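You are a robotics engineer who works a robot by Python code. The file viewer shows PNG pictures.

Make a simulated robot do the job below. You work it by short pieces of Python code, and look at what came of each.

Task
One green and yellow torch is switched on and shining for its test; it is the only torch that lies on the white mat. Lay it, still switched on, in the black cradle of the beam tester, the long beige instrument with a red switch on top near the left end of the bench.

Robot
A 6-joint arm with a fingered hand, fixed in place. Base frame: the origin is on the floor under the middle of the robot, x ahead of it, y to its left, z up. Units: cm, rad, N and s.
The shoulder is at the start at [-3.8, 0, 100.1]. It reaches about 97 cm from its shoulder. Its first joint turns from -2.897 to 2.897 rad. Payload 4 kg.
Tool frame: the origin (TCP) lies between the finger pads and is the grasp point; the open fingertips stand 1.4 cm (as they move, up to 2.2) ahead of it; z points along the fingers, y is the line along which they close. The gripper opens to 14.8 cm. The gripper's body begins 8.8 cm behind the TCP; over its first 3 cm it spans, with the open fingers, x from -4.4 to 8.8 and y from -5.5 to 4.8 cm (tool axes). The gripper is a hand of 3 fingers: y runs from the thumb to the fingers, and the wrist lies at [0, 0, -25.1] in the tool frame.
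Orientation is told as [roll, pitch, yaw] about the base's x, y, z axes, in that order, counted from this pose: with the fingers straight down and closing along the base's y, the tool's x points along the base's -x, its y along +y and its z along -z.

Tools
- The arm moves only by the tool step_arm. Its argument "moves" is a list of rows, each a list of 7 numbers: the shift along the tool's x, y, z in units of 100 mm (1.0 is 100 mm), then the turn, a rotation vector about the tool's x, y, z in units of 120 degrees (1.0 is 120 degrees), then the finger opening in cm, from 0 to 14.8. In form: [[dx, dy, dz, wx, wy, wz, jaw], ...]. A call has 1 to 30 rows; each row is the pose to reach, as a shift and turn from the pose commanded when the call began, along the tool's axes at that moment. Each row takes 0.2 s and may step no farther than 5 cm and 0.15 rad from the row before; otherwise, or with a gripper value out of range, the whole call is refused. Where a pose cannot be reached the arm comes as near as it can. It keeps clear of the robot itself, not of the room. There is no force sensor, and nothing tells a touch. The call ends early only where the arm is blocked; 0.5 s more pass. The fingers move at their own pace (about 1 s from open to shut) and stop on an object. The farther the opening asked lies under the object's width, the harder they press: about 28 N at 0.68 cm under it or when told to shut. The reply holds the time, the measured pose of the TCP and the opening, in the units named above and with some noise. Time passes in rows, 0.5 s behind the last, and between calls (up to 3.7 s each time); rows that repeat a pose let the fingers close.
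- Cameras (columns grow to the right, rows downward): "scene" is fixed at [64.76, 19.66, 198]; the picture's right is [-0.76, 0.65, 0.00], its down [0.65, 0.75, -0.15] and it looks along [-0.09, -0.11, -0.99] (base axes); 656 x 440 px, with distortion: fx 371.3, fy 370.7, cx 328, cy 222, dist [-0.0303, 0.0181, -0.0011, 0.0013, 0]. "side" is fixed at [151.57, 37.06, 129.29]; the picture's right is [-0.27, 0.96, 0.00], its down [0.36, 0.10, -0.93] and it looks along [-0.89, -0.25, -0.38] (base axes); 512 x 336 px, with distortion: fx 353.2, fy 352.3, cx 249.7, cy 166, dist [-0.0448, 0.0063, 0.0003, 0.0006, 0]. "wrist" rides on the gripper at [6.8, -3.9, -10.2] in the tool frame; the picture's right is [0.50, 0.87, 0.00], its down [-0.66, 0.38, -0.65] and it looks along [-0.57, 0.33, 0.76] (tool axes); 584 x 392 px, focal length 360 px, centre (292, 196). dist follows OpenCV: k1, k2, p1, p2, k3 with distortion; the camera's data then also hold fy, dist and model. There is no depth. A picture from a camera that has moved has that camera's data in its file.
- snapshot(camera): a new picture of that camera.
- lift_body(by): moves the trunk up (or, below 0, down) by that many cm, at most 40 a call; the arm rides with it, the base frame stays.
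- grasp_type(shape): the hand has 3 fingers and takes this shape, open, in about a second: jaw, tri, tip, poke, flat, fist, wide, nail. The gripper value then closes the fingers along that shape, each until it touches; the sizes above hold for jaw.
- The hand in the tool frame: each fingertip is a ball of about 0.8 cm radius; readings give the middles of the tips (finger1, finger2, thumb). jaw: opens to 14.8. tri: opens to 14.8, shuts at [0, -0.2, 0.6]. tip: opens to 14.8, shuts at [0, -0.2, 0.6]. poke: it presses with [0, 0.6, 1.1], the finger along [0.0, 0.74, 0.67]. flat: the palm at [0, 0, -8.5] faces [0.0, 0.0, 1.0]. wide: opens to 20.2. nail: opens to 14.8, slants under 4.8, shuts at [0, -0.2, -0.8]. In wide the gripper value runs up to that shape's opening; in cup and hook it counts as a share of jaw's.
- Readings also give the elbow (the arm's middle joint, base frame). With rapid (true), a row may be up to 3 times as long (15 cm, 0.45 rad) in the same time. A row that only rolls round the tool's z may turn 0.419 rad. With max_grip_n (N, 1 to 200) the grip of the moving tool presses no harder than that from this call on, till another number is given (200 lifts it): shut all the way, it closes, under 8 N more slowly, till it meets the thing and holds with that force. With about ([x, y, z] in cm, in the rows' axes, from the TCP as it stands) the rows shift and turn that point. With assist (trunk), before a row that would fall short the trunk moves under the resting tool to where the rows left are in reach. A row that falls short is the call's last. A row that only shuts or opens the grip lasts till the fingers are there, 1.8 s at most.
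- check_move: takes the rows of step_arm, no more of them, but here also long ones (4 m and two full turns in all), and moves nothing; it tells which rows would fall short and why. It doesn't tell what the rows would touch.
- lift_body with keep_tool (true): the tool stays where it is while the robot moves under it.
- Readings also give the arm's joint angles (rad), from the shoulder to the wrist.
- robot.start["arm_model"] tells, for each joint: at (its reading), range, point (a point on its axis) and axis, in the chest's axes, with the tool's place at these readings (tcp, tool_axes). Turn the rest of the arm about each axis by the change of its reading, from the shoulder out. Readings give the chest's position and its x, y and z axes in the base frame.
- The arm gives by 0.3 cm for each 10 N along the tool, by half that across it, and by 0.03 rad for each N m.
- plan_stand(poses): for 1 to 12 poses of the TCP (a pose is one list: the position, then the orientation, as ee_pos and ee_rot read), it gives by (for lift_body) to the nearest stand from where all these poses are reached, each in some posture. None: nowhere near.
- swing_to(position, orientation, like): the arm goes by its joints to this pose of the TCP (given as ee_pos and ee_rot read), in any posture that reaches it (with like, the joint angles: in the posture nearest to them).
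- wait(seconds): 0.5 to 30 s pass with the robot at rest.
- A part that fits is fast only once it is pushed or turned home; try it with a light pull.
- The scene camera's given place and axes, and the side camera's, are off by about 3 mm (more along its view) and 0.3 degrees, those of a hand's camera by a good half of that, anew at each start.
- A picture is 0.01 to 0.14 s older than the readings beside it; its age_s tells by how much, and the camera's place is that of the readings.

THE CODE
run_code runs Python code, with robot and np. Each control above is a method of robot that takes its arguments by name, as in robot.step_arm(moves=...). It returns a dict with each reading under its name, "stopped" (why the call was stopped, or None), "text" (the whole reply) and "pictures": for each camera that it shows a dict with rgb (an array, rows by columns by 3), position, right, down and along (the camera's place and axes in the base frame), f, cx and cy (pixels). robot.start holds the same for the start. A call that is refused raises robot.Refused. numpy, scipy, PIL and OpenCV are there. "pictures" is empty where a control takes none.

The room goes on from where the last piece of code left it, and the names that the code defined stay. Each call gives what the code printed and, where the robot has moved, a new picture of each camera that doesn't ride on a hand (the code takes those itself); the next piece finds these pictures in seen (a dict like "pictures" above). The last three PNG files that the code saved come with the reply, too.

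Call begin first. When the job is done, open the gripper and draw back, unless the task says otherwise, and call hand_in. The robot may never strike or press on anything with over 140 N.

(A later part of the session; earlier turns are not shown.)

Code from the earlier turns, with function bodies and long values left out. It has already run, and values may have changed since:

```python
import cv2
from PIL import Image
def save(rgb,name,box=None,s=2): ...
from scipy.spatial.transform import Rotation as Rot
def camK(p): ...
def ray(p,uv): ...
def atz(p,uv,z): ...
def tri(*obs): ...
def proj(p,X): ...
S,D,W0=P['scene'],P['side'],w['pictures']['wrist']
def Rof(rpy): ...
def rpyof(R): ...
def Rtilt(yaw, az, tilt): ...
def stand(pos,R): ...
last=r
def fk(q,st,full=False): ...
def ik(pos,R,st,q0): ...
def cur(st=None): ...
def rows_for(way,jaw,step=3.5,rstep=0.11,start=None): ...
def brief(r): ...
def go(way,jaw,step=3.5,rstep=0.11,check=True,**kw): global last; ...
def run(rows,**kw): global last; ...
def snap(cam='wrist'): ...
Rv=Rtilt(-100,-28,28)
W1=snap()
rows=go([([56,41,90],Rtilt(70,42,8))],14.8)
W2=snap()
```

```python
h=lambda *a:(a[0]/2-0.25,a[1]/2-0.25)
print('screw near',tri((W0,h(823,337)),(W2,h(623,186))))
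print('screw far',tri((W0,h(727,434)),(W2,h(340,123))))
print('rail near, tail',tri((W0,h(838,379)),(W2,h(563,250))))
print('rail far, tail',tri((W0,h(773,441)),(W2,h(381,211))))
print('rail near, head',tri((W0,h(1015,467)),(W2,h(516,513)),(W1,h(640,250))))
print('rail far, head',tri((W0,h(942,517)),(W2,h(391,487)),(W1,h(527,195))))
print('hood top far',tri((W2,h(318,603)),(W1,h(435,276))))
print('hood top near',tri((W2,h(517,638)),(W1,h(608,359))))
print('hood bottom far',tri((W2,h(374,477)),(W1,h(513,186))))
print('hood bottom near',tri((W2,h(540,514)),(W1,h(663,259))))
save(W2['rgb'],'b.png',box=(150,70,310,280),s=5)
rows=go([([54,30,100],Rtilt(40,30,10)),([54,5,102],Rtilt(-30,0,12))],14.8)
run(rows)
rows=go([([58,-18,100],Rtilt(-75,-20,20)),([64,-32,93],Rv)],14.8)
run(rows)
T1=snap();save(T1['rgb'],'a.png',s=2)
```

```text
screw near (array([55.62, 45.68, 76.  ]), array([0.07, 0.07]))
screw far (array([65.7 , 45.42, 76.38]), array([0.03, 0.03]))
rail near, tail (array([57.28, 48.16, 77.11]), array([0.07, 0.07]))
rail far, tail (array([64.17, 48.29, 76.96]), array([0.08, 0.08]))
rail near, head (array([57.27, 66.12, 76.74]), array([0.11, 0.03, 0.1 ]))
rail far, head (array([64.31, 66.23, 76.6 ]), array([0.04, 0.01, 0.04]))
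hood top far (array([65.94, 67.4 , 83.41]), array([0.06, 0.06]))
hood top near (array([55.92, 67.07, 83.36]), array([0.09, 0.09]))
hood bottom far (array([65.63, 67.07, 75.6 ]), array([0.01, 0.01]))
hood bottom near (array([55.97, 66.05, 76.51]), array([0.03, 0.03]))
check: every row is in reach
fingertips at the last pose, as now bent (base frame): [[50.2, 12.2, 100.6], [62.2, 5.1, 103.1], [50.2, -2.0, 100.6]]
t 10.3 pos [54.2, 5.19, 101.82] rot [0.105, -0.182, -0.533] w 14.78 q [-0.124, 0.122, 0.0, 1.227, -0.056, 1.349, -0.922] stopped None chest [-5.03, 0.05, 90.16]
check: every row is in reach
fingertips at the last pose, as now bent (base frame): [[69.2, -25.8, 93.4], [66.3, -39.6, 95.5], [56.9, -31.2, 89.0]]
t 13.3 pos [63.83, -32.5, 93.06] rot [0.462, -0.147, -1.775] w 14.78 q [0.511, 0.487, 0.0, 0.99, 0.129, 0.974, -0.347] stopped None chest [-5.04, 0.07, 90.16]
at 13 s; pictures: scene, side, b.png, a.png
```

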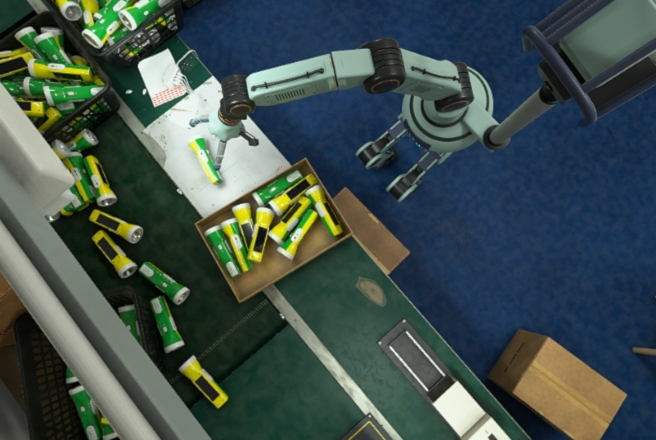

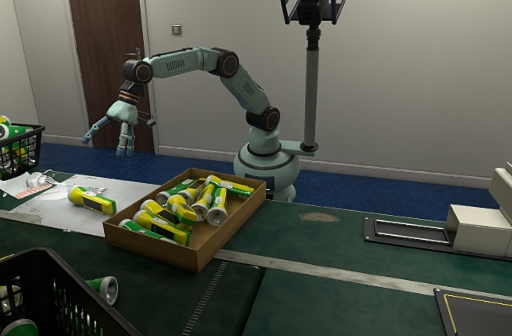

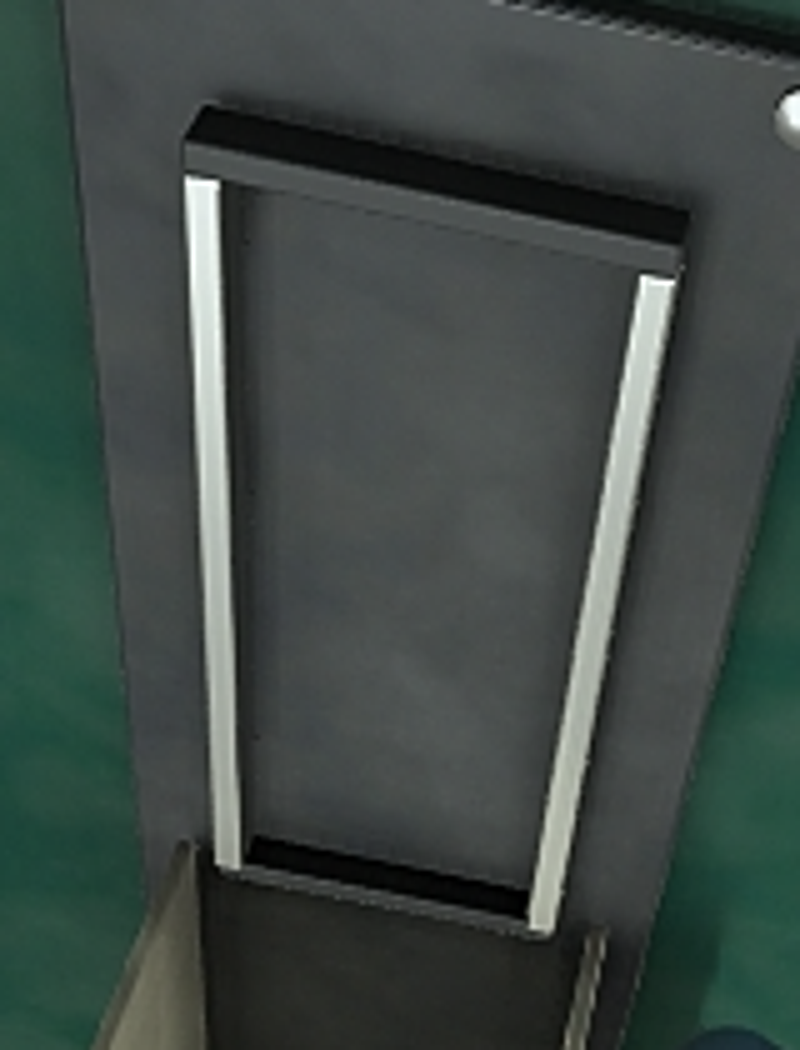

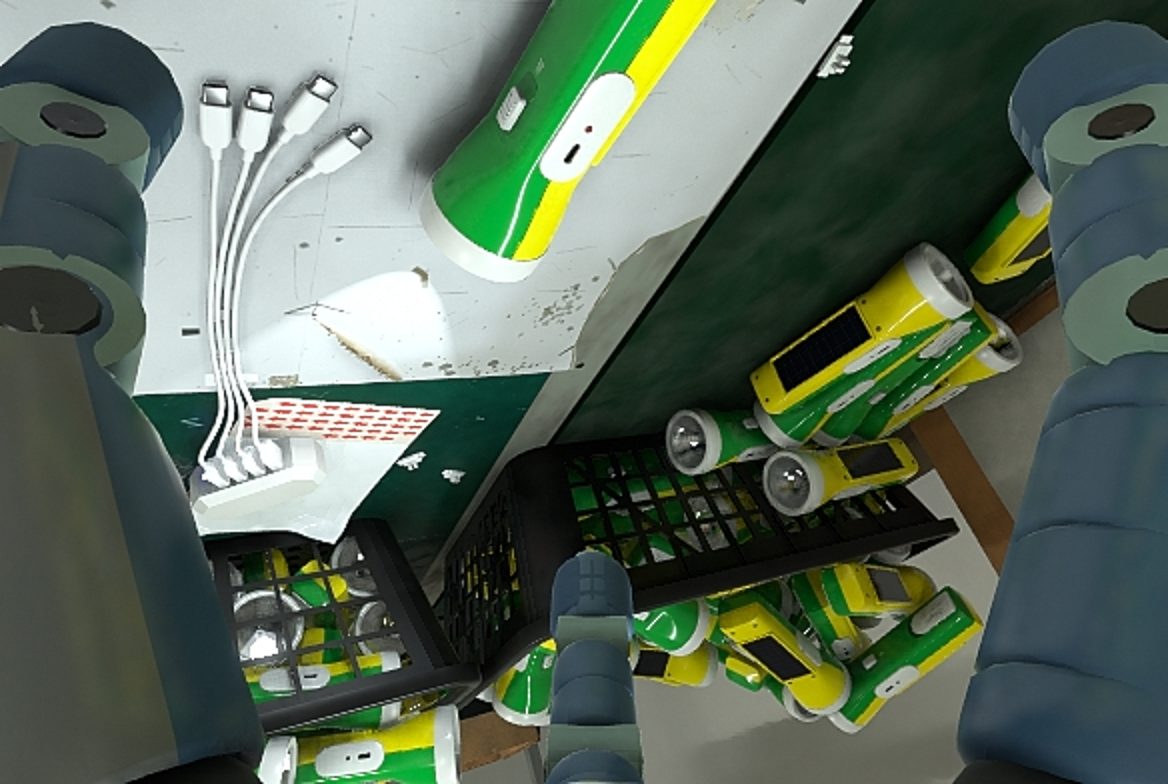

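```python
rows=go([([64,-24,92],Rtilt(-115,-20,17))],14.8)
run(rows)
T2=snap();save(T2['rgb'],'a.png',s=2)
rows=go([([62,-35,90],Rtilt(-60,-28,15))],14.8)
run(rows)
T3=snap();save(T3['rgb'],'b.png',s=2)
```

```text
check: every row is in reach
fingertips at the last pose, as now bent (base frame): [[70.8, -18.9, 92.9], [64.8, -31.8, 92.5], [57.2, -20.3, 89.1]]
t 14.5 pos [64.26, -23.85, 92.05] rot [0.302, 0.026, -2.004] w 14.78 q [0.393, 0.525, 0.0, 0.881, 0.103, 1.211, 0.047] stopped None chest [-5.03, 0.05, 90.16]
check: every row is in reach
fingertips at the last pose, as now bent (base frame): [[62.1, -26.7, 88.5], [68.8, -38.8, 91.5], [54.9, -38.9, 88.3]]
t 16.8 pos [61.87, -34.81, 90.13] rot [0.14, -0.219, -1.065] w 14.78 q [0.56, 0.707, 0.0, 0.621, 0.14, 1.351, -1.065] stopped None chest [-5.02, 0.05, 90.16]
at 17 s; pictures: scene, side, a.png, b.png
```

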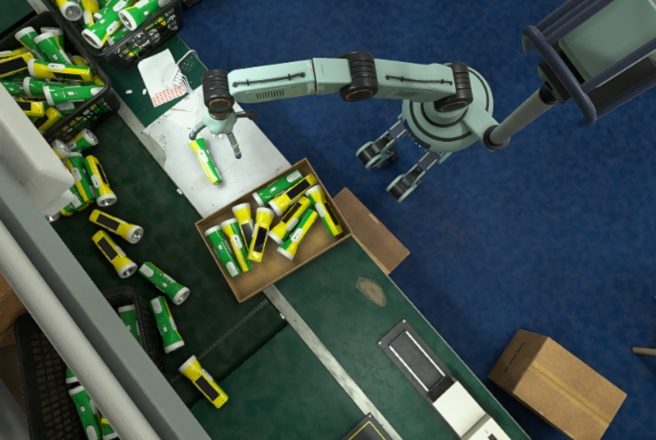

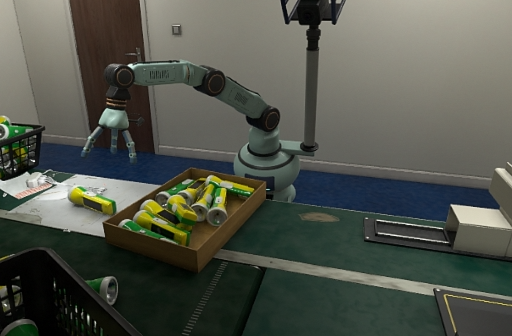

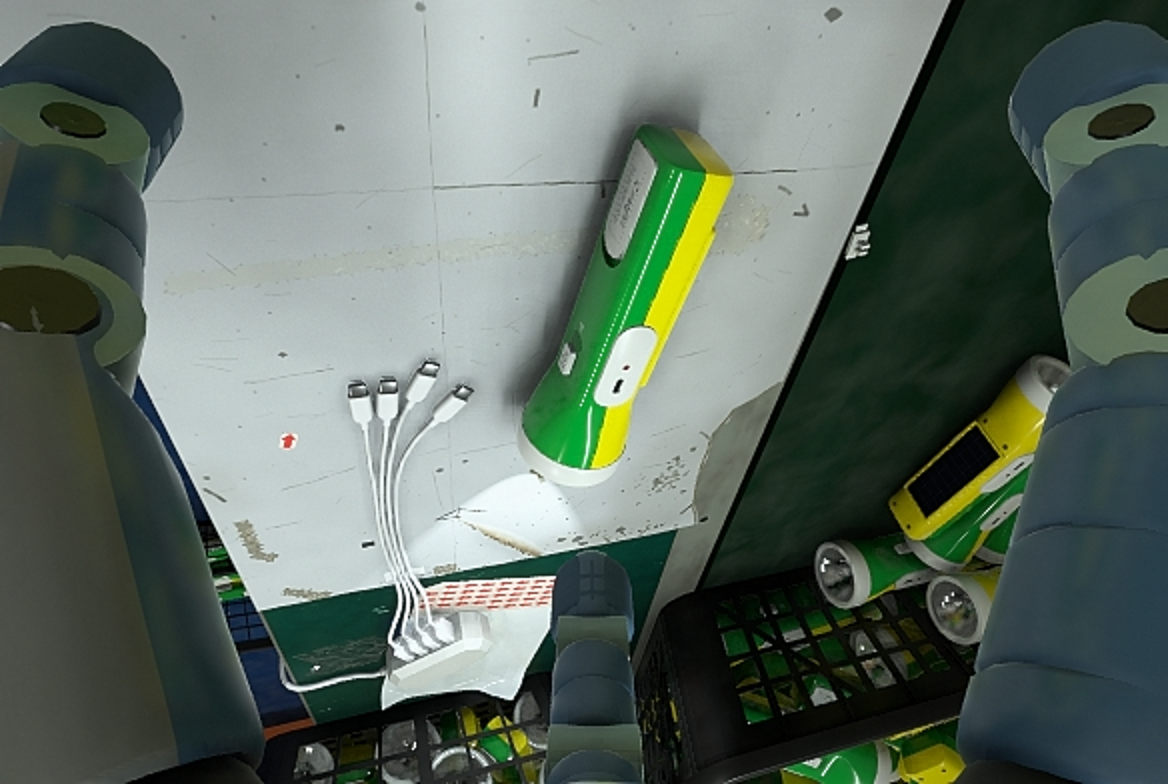

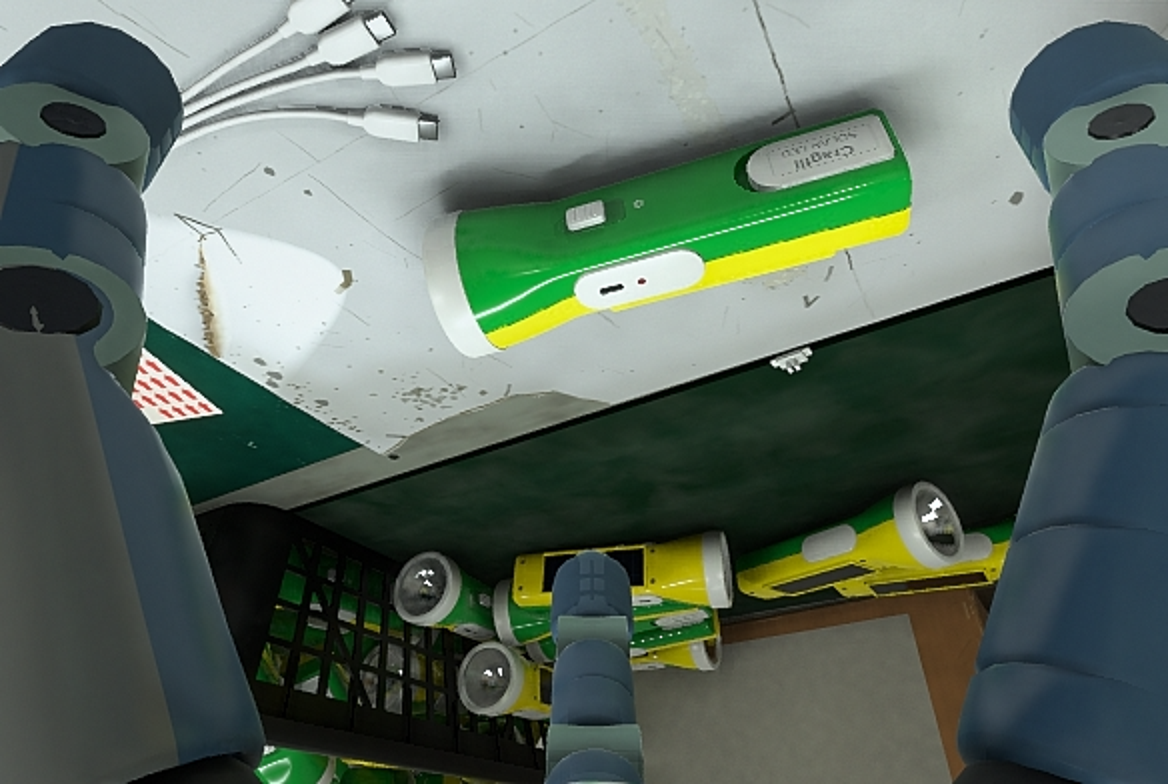

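```python
save(T2['rgb'],'a.png',box=(240,50,390,260),s=6)
save(T3['rgb'],'b.png',box=(200,40,470,190),s=5)
print('led',tri((T1,h(589,129)),(T2,h(626,368)),(T3,h(641,281))))
print('usb',tri((T1,h(572,154)),(T2,h(619,386)),(T3,h(612,289))))
print('switch',tri((T1,h(508,108)),(T2,h(565,359)),(T3,h(586,213))))
print('0 mark',tri((T1,h(539,67)),(T2,h(581,328)),(T3,h(638,204))))
print('mat mark',tri((T1,h(421,275)),(T3,h(347,280))))
print('mat mark',tri((T2,h(802,210)),(T3,h(810,301))))
print('mat mark',tri((T2,h(833,15)),(T3,h(1016,198))))
```

```text
led (array([ 71.08, -37.72,  79.72]), array([0.04, 0.05, 0.09]))
usb (array([ 70.87, -38.84,  79.76]), array([0.06, 0.06, 0.1 ]))
switch (array([ 68.82, -38.74,  77.7 ]), array([0.05, 0.07, 0.11]))
0 mark (array([ 69.44, -36.92,  77.65]), array([0.05, 0.06, 0.1 ]))
mat mark (array([ 68.69, -51.19,  75.13]), array([0.08, 0.08]))
mat mark (array([ 81.04, -33.34,  74.97]), array([0.02, 0.02]))
mat mark (array([ 79.06, -24.36,  75.06]), array([0.08, 0.08]))
at 17 s; pictures: a.png, b.png
```

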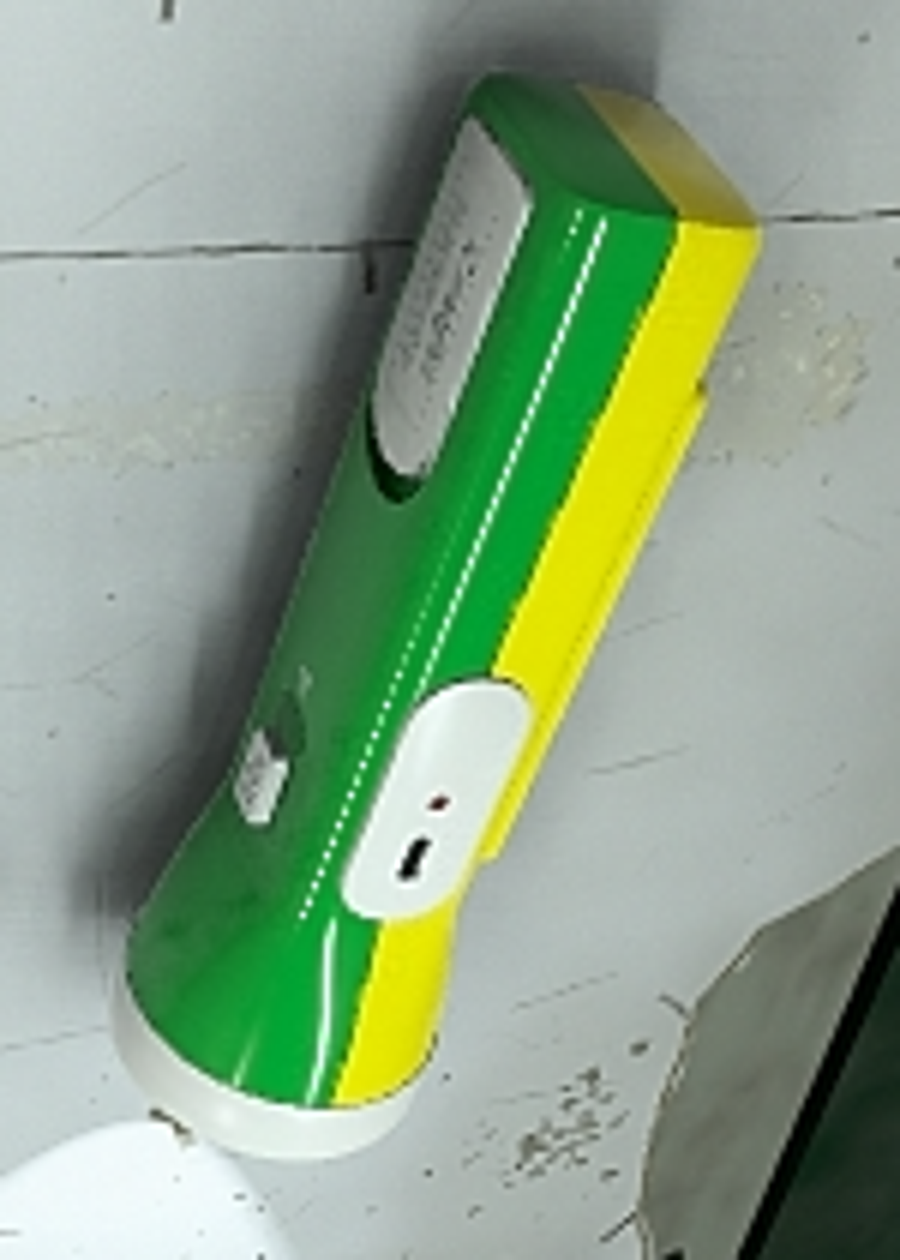

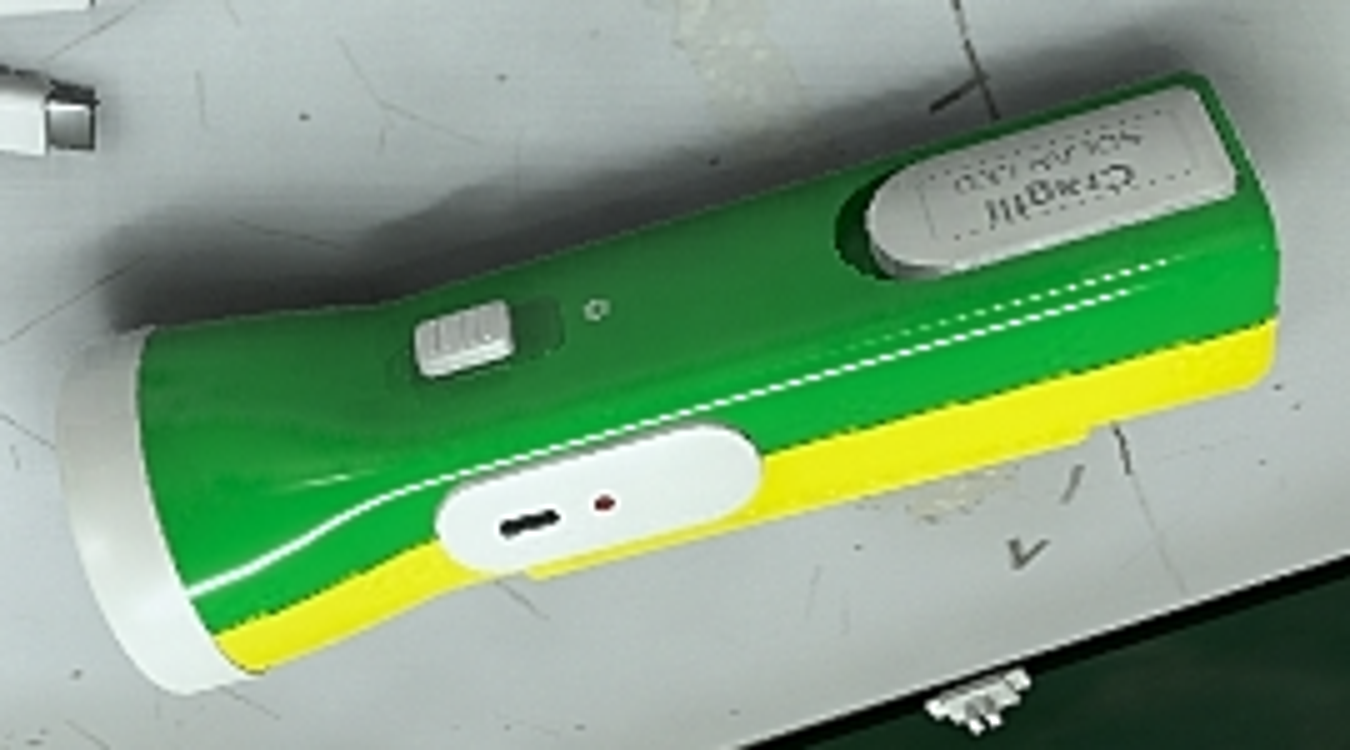

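```python
z2=lambda x,y:(240+(x+.5)/6-.5,50+(y+.5)/6-.5)
z3=lambda x,y:(200+(x+.5)/5-.5,40+(y+.5)/5-.5)
F={}
for n,a,b in (('seam tail',(678,220),(1275,318)),('seam head',(331,1104),(215,634)),('plate top tail',(528,192),(1236,188)),('plate bot tail',(473,116),(1190,85)),('plate nose',(385,470),(866,222)),('panel tail',(706,398),(1088,436)),('panel head',(495,856),(530,578)),('port tail',(495,678),(762,457)),('port head',(380,919),(438,540)),('yellow tail',(758,228),(1262,380))):
    F[n]=tri((T2,z2(*a)),(T3,z3(*b)));print(n,F[n])
d=F['seam head'][0]-F['seam tail'][0];print(np.degrees(np.arctan2(d[1],d[0])))
d=F['panel head'][0]-F['panel tail'][0];print(np.degrees(np.arctan2(d[1],d[0])),d)
```

```text
seam tail (array([ 73.03, -28.48,  79.08]), array([0.04, 0.04]))
seam head (array([ 69.82, -43.77,  80.52]), array([0.06, 0.06]))
plate top tail (array([ 71.33, -28.48,  78.25]), array([0.05, 0.05]))
plate bot tail (array([ 71.31, -28.57,  76.08]), array([0.1, 0.1]))
plate nose (array([ 70.21, -33.06,  77.43]), array([0.18, 0.18]))
panel tail (array([ 74.16, -31.26,  78.95]), array([0.07, 0.07]))
panel head (array([ 72.52, -39.69,  79.16]), array([0.04, 0.04]))
port tail (array([ 71.63, -35.42,  79.48]), array([0.1, 0.1]))
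port head (array([ 70.47, -40.18,  79.72]), array([0.04, 0.04]))
yellow tail (array([ 74.34, -28.82,  78.86]), array([0.01, 0.01]))
-101.87809789699881
-101.02320806787776 [-1.64 -8.43  0.22]
at 17 s; pictures: none, as the robot has not moved
```

```python
rows=go([([66,-34,88],Rtilt(-101,-25,25))],10.0)
run(rows);print(last['fingertips'])
for j in (5.4,7.6):
    run([[0,0,0,0,0,0,j]]);print(last['fingertips'])
    if j==5.4:
        G1=snap();save(G1['rgb'],'a.png',s=2)
        G2=snap('side');save(G2['rgb'],'b.png',box=(60,90,180,230),s=7)
```

```text
check: every row is in reach
fingertips at the last pose, as now bent (base frame): [[71.3, -27.8, 88.3], [68.3, -41.6, 89.7], [58.8, -32.8, 84.0]]
t 18.9 pos [65.95, -33.89, 87.88] rot [0.425, -0.099, -1.786] w 9.71 q [0.517, 0.642, 0.0, 0.845, 0.161, 1.012, -0.34] stopped None chest [-5.02, 0.05, 90.16]
[[4.9, 2.89, 0.56], [-5.01, 2.88, 0.58], [-0.03, -5.8, 0.59]]
t 20.3 pos [65.94, -33.9, 87.88] rot [0.424, -0.1, -1.784] w 5.26 q [0.517, 0.642, 0.0, 0.845, 0.161, 1.014, -0.34] stopped None chest [-5.03, 0.05, 90.16]
[[3.08, 1.69, 0.62], [-3.0, 1.7, 0.52], [-0.02, -3.42, 0.58]]
t 21.1 pos [65.94, -33.9, 87.88] rot [0.424, -0.1, -1.784] w 7.58 q [0.517, 0.642, 0.0, 0.845, 0.161, 1.014, -0.34] stopped None chest [-5.03, 0.05, 90.16]
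[[3.99, 2.27, 0.6], [-4.03, 2.29, 0.6], [-0.01, -4.64, 0.62]]
at 21 s; pictures: scene, side, a.png, b.png
```

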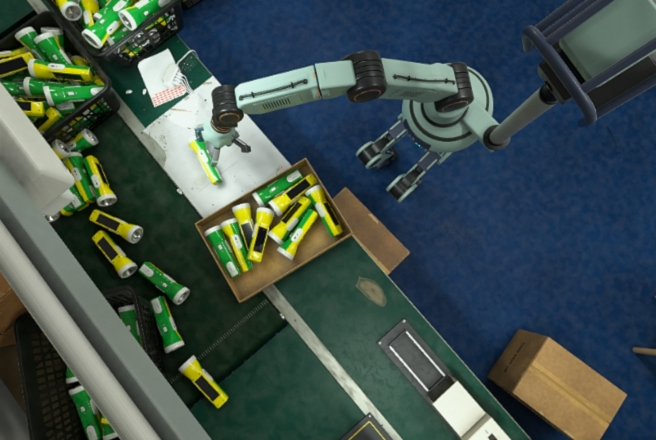

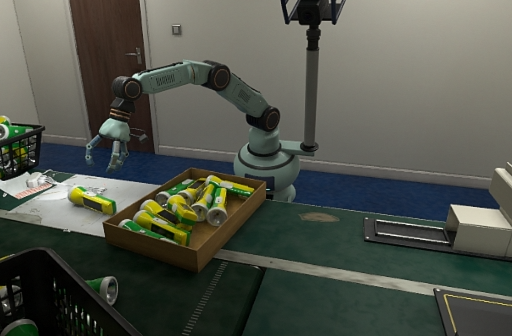

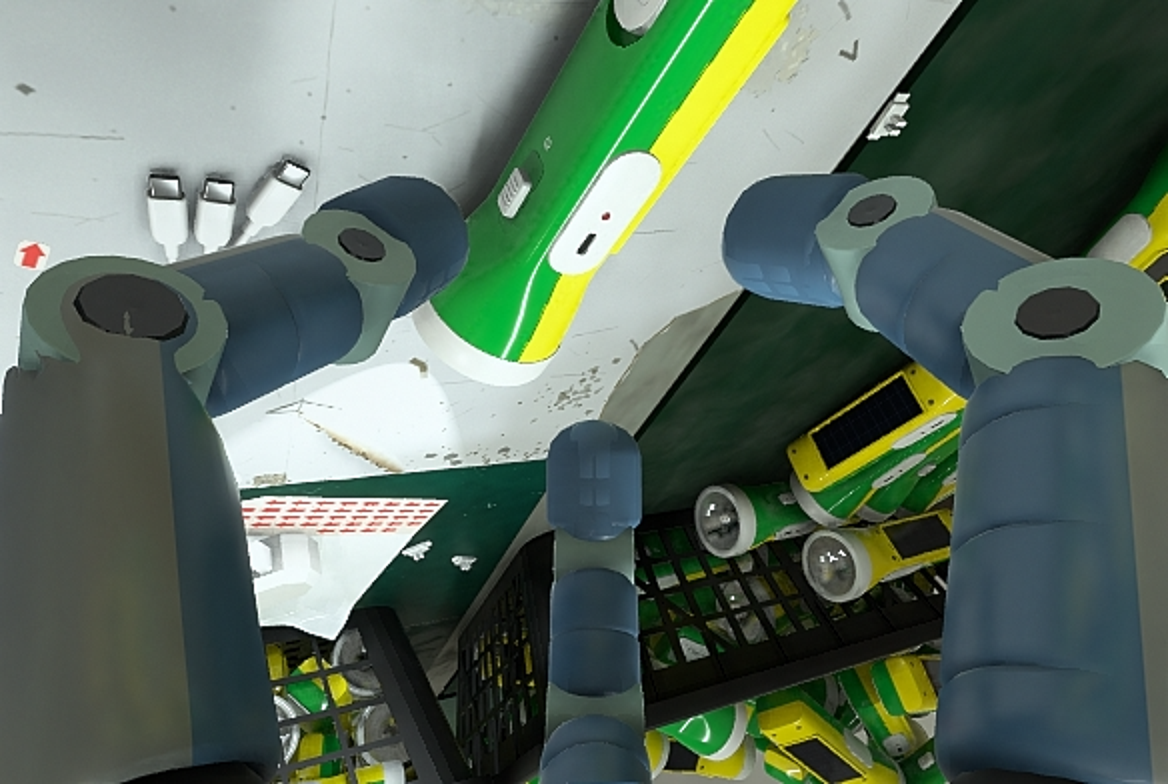

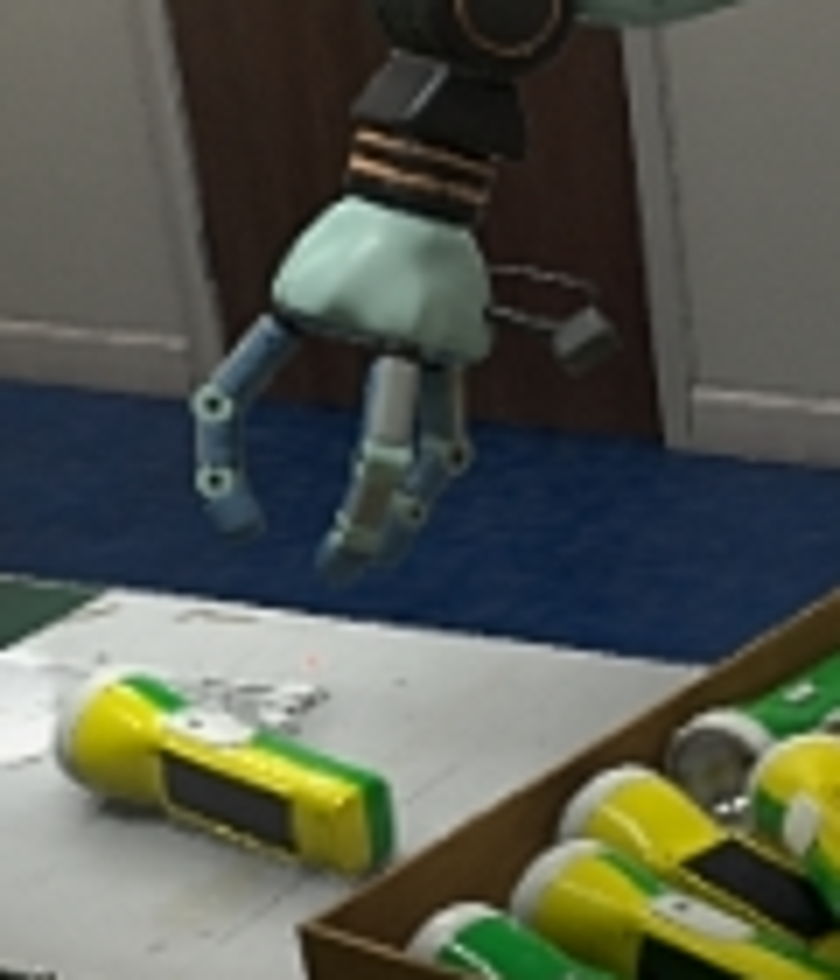

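```python
def frame(az,pitch=0,roll=0):
    return Rot.from_euler('ZYX',[az,-pitch,roll],degrees=True).as_matrix()  # cols u,v,w
def grasp(O,Fm,ug,alpha,beta,side,wmid,vg=-2.6,vy=2.5):
    # side=+1: thumb on green(-v), fingers on yellow(+v); alpha>0 fingers point toward +v
    u,v,w_=Fm.T;a,b=np.radians([alpha,beta])
    x=side*(-u*np.cos(b)-w_*np.sin(b))
    z=np.cos(a)*(u*np.sin(b)-w_*np.cos(b))+v*np.sin(a)
    y=np.cross(z,x);R=np.stack([x,y,z],1)
    r=(vy-vg)/1.5/np.cos(a)
    mid=O+u*ug+v*(vg+vy)/2+w_*wmid
    p=mid+0.25*r*y-0.6*z
    return p,R,r
def tips(p,R,r):
    return p+(R@np.array([[.866*r,.5*r,.6],[-.866*r,.5*r,.6],[0,-r,.6]]).T).T
O1=np.array([73.03,-28.48,77.15]);F1=frame(-101.3,2.7)
for al in (18,20,22,24,26):
    for be in (0,5,10):
        p,R,r=grasp(O1,F1,6.8,al,be,1,0.1)
        q,e=ik(p,R,last,last['joint angles'])
        print(al,be,p,round(r,2),'elbow',round(q[3],2),'err',round(e,2),((tips(p,R,r)-O1)@F1).ravel())
O3=np.array([60.75,48.75,78.0])
for al,be in ((15,20),(18,22),(20,20),(20,24),(22,22),(24,20),(25,25),(15,30),(10,35)):
    p,R,r=grasp(O3,frame(90,2.7),4.6,-al,be,-1,0.3)
    q,e=ik(p,R,last,[-.75,1,0,.5,0,1,.7])
    print(al,be,p,round(r,2),q,'err',round(e,2),tips(p,R,r)[:,2])
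```

```text
18 0 [ 72.31 -35.22  78.42] 3.57 elbow 0.21 err 2.06 [ 3.7   2.5   0.93  9.9   2.5   0.93  6.8  -2.6  -0.73]
18 5 [ 72.32 -35.15  78.41] 3.57 elbow 0.21 err 1.72 [ 3.64  2.5   0.66  9.81  2.5   1.2   6.87 -2.6  -0.73]
18 10 [ 72.34 -35.07  78.4 ] 3.57 elbow 0.21 err 1.4 [ 3.61  2.5   0.38  9.71  2.5   1.45  6.94 -2.6  -0.72]
20 0 [ 72.29 -35.21  78.44] 3.62 elbow 0.21 err 1.53 [ 3.67  2.5   1.03  9.93  2.5   1.03  6.8  -2.6  -0.83]
20 5 [ 72.31 -35.14  78.44] 3.62 elbow 0.21 err 1.19 [ 3.6   2.5   0.75  9.84  2.5   1.3   6.88 -2.6  -0.82]
20 10 [ 72.32 -35.06  78.42] 3.62 elbow 0.21 err 0.87 [ 3.55  2.5   0.47  9.72  2.5   1.56  6.96 -2.6  -0.81]
22 0 [ 72.27 -35.21  78.47] 3.67 elbow 0.21 err 1.0 [ 3.62  2.5   1.13  9.98  2.5   1.13  6.8  -2.6  -0.93]
22 5 [ 72.29 -35.13  78.46] 3.67 elbow 0.21 err 0.66 [ 3.55  2.5   0.85  9.87  2.5   1.4   6.89 -2.6  -0.93]
22 10 [ 72.3  -35.05  78.45] 3.67 elbow 0.21 err 0.33 [ 3.49  2.5   0.56  9.75  2.5   1.67  6.98 -2.6  -0.91]
24 0 [ 72.25 -35.2   78.5 ] 3.72 elbow 0.21 err 0.47 [ 3.58  2.5   1.24 10.02  2.5   1.24  6.8  -2.6  -1.04]
24 5 [ 72.27 -35.12  78.49] 3.72 elbow 0.21 err 0.13 [ 3.49  2.5   0.95  9.91  2.5   1.51  6.9  -2.6  -1.03]
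24 10 [ 72.29 -35.05  78.47] 3.72 elbow 0.39 err 0.0 [ 3.43  2.5   0.66  9.78  2.5   1.78  7.   -2.6  -1.02]
26 0 [ 72.24 -35.2   78.52] 3.78 elbow 0.31 err 0.0 [ 3.52  2.5   1.34 10.08  2.5   1.34  6.8  -2.6  -1.14]
26 5 [ 72.25 -35.12  78.52] 3.78 elbow 0.47 err 0.0 [ 3.43  2.5   1.05  9.96  2.5   1.62  6.91 -2.6  -1.14]
26 10 [ 72.27 -35.04  78.5 ] 3.78 elbow 0.56 err 0.0 [ 3.36  2.5   0.76  9.81  2.5   1.89  7.02 -2.6  -1.12]
15 20 [61.49 53.02 79.26] 3.52 [-0.69  1.12  0.    0.21 -0.01  1.17  0.7 ] err 0.31 [80.32 77.97 77.89]
18 22 [61.46 52.98 79.29] 3.57 [-0.69  0.96  0.    0.55 -0.02  0.94  0.72] err 0.0 [80.56 77.98 77.76]
20 20 [61.44 52.99 79.32] 3.62 [-0.71  0.95  0.    0.56 -0.1   0.93  0.77] err 0.0 [80.58 78.16 77.66]
20 24 [61.44 52.94 79.3 ] 3.62 [-0.69  0.89  0.    0.7  -0.02  0.8   0.73] err 0.0 [80.75 77.94 77.69]
22 22 [61.43 52.95 79.33] 3.67 [-0.71  0.89  0.    0.71 -0.1   0.79  0.79] err 0.0 [80.78 78.13 77.58]
24 20 [61.41 52.97 79.37] 3.72 [-0.73  0.89  0.    0.72 -0.19  0.79  0.85] err 0.0 [80.81 78.32 77.47]
25 25 [61.4  52.89 79.35] 3.75 [-0.71  0.82  0.    0.87 -0.12  0.63  0.83] err 0.0 [81.08 78.06 77.46]
15 30 [61.49 52.89 79.2 ] 3.52 [-0.64  0.9   0.    0.69  0.21  0.82  0.56] err 0.0 [80.74 77.44 77.94]
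10 35 [61.55 52.88 79.1 ] 3.45 [-0.6   0.94  0.    0.62  0.39  0.89  0.44] err 0.0 [80.7  77.04 78.16]
at 21 s; pictures: none, as the robot has not moved
```

```python
pG,RG,rG=grasp(O1,F1,6.7,26,3,1,-0.05)
print(pG,rG,tips(pG,RG,rG))
pA=pG+0.3*RG[:,1]
print(tips(pA,RG,4.62))
rows=go([(pA-4*RG[:,2],RG)],7.6,step=2.0)
run(rows)
G3=snap()
def draw(p,pts_,name,s=2,box=None,col=(255,0,255)):
    im=p['rgb']
    x0,y0=(box[0],box[1]) if box else (0,0)
    if box: im=im[box[1]:box[3],box[0]:box[2]]
    im=cv2.resize(im,None,fx=s,fy=s,interpolation=cv2.INTER_CUBIC).copy()
    for uv in proj(p,np.array(pts_)):
        cv2.circle(im,(int(round((uv[0]-x0+.5)*s-.5)),int(round((uv[1]-y0+.5)*s-.5))),3,col,-1)
    Image.fromarray(im).save(name)
p_,R_=cur()
draw(G3,list(tips(pG,RG,rG))+list(tips(p_,R_,4.62))+[F[k][0] for k in F]+[[71.08,-37.72,79.72]],'a.png')
```

```text
[ 72.26 -35.06  78.36] 3.782846597615642 [[ 74.83 -32.22  78.33]
 [ 73.56 -38.61  78.98]
 [ 69.14 -34.66  76.18]]
[[ 75.61 -31.61  78.57]
 [ 74.05 -39.41  79.36]
 [ 68.67 -34.59  75.94]]
check: every row is in reach
fingertips at the last pose, as now bent (base frame): [[73.9, -30.9, 82.1], [72.4, -38.8, 82.9], [67.0, -33.9, 79.5]]
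t 22.4 pos [70.95, -34.48, 82.1] rot [0.453, -0.1, -1.773] w 7.59 q [0.482, 0.857, 0.0, 0.599, 0.15, 1.012, -0.314] stopped None chest [-5.04, 0.05, 90.16]
at 22 s; pictures: scene, side, a.png
```

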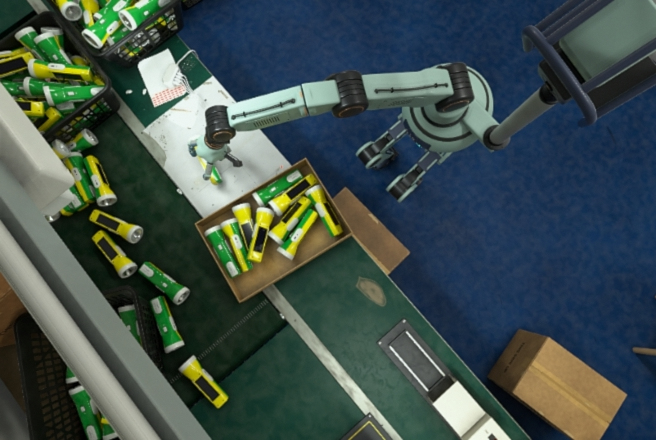

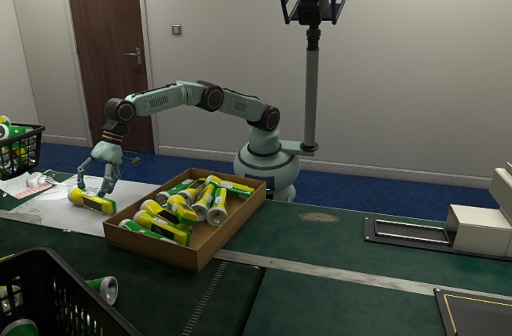

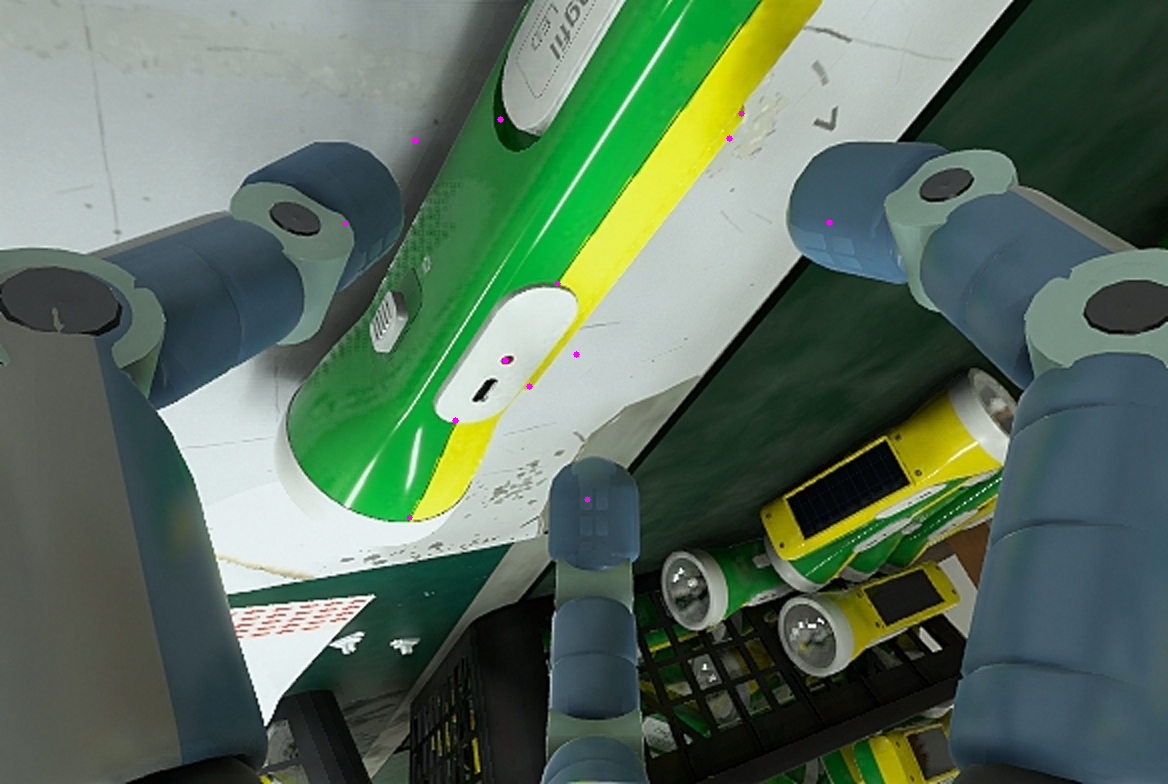

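```python
rows=go([(pA+[0,0,0.1],RG)],7.6,step=0.7)
run(rows)
G4=snap();save(G4['rgb'],'a.png');print(last['fingertips'])
G5=snap('side');save(G5['rgb'],'b.png',box=(50,140,160,230),s=8)
```

```text
check: every row is in reach
fingertips at the last pose, as now bent (base frame): [[75.5, -31.6, 78.6], [74.0, -39.4, 79.4], [68.6, -34.6, 76.0]]
t 24.0 pos [72.3, -35.13, 78.62] rot [0.455, -0.1, -1.767] w 7.59 q [0.476, 1.0, 0.0, 0.407, 0.147, 1.059, -0.311] stopped None chest [-5.04, 0.05, 90.16]
[[3.99, 2.27, 0.6], [-4.03, 2.29, 0.6], [-0.01, -4.64, 0.62]]
at 24 s; pictures: scene, side, a.png, b.png
```

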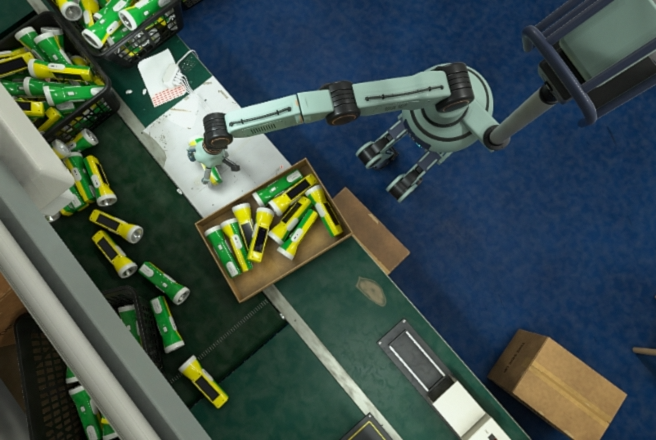

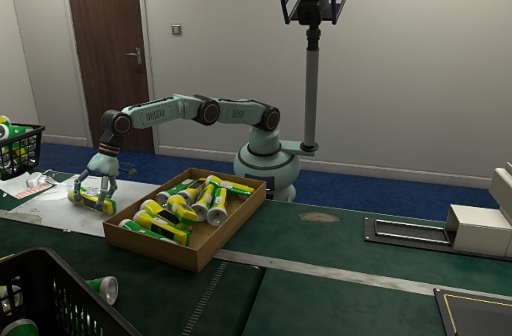

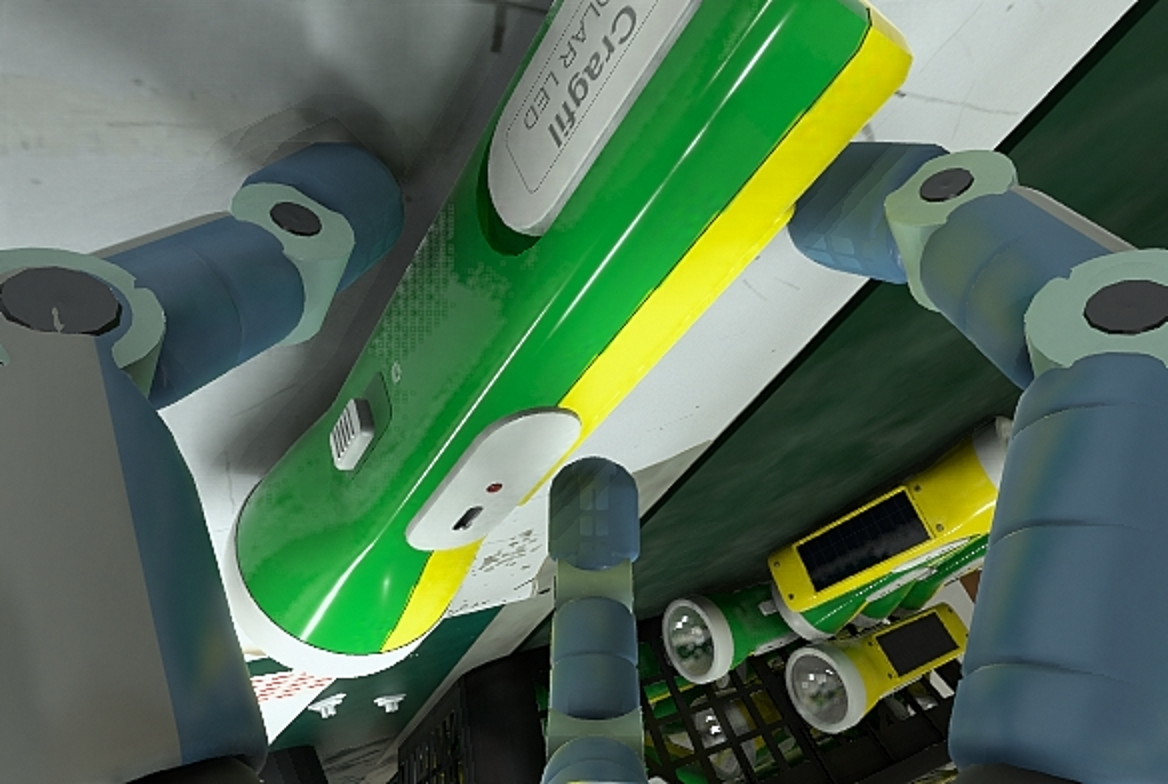

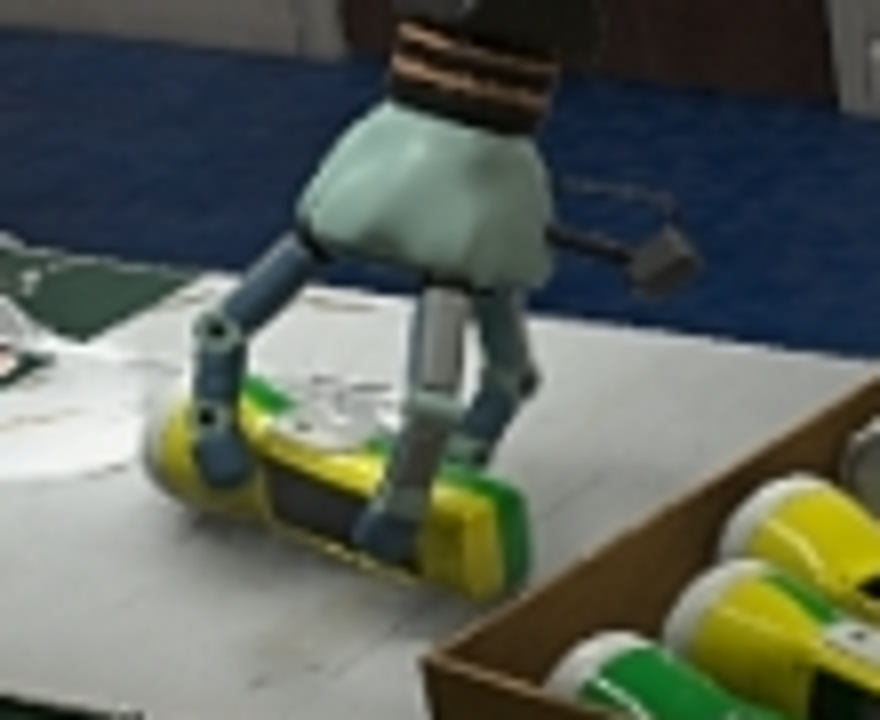

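```python
run([[0,0,0,0,0,0,6.7]],max_grip_n=12)
rows=go([(pG+[0,0,-0.02],RG)],6.7,check=False)
run(rows)
run([[0,0,0,0,0,0,0]],max_grip_n=12)
print(last['fingertips'])
G6=snap();save(G6['rgb'],'a.png')
G7=snap('side');save(G7['rgb'],'b.png',box=(50,140,160,230),s=8)
```

```text
t 24.9 pos [72.32, -35.13, 78.58] rot [0.455, -0.1, -1.767] w 6.67 q [0.476, 1.0, 0.0, 0.408, 0.148, 1.058, -0.311] stopped None chest [-5.02, 0.05, 90.16]
t 25.5 pos [72.27, -35.04, 78.35] rot [0.455, -0.1, -1.767] w 6.67 q [0.476, 0.986, 0.0, 0.44, 0.148, 1.04, -0.314] stopped None chest [-5.03, 0.05, 90.16]
t 26.6 pos [72.4, -35.02, 78.31] rot [0.455, -0.1, -1.767] w 4.66 q [0.476, 0.988, 0.0, 0.442, 0.148, 1.038, -0.312] stopped None chest [-5.02, 0.05, 90.16]
[[2.55, 1.54, 0.66], [-2.53, 1.5, 0.59], [-0.02, -3.51, 0.6]]
at 27 s; pictures: scene, side, a.png, b.png
```

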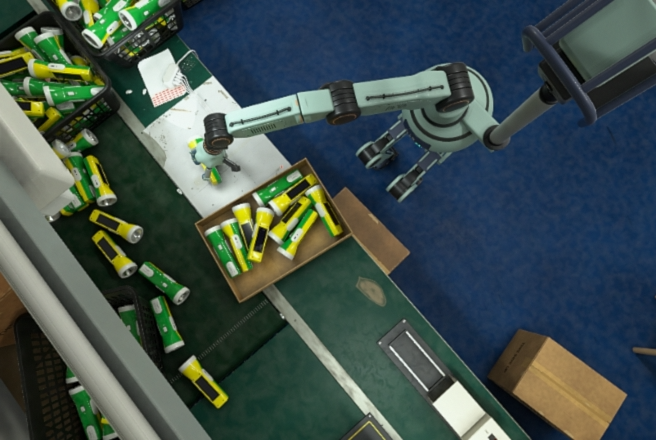

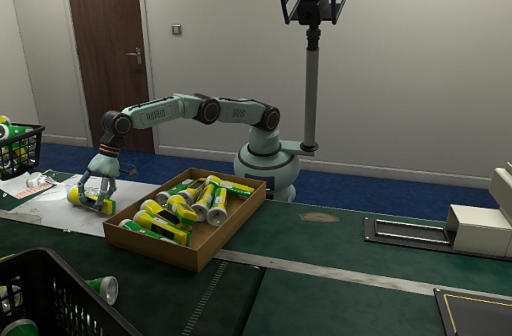

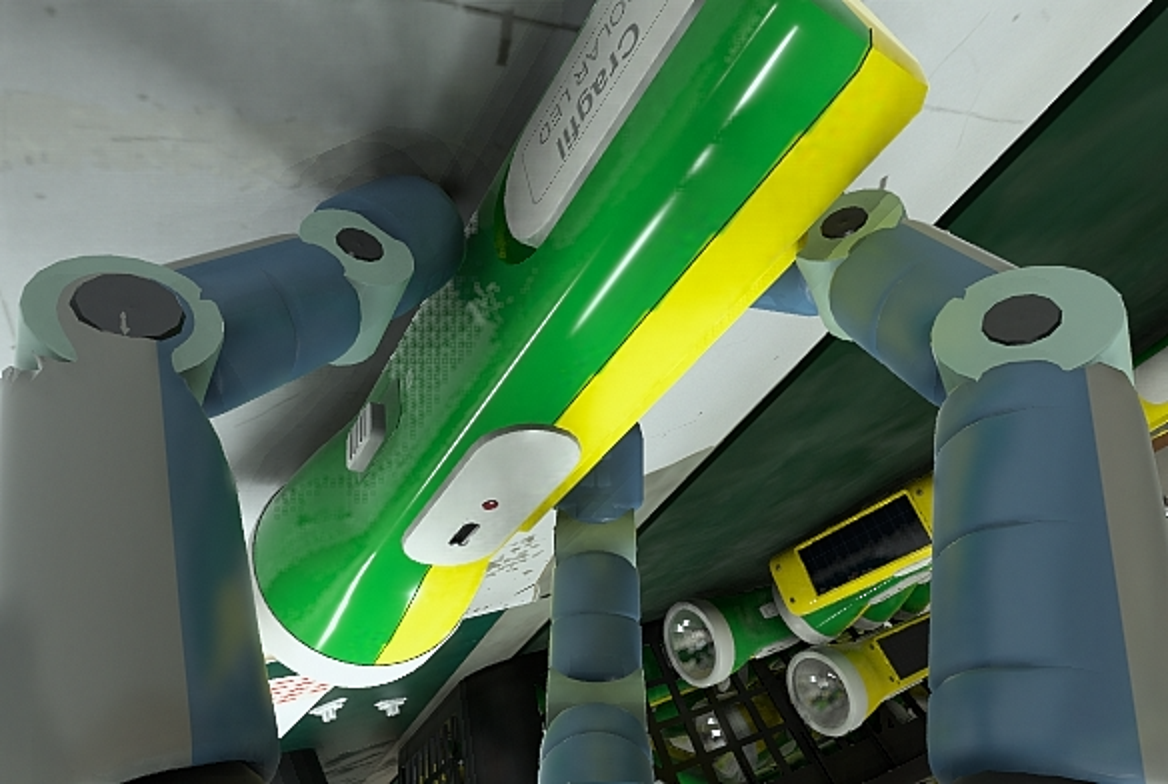

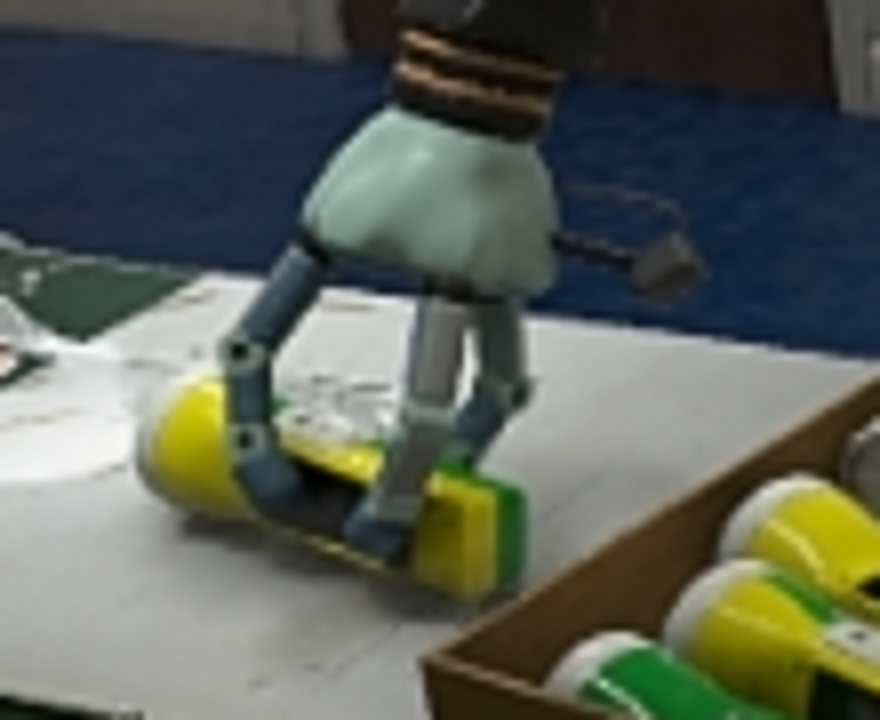

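```python
p_,R_=cur()
rows=go([(p_+[-0.6,0.3,1.5],R_),(p_+[-2,0.9,4.5],R_)],0,step=0.8)
run(rows,max_grip_n=12)
print(last['fingertips'])
H1=snap();save(H1['rgb'],'a.png');stH1=dict(last)
G7=snap('side');save(G7['rgb'],'b.png',box=(50,140,160,230),s=8)
```

```text
check: every row is in reach
fingertips at the last pose, as now bent (base frame): [[72.5, -32.0, 82.7], [71.5, -36.8, 83.2], [67.5, -33.7, 80.8]]
t 28.7 pos [70.42, -34.04, 82.78] rot [0.456, -0.097, -1.765] w 3.78 q [0.483, 0.822, 0.0, 0.648, 0.159, 0.998, -0.33] stopped None chest [-5.01, 0.04, 90.16]
[[0.51, 1.02, 0.3], [-1.22, 0.89, 0.17], [-0.02, -3.65, 0.58]]
at 29 s; pictures: scene, side, a.png, b.png
```

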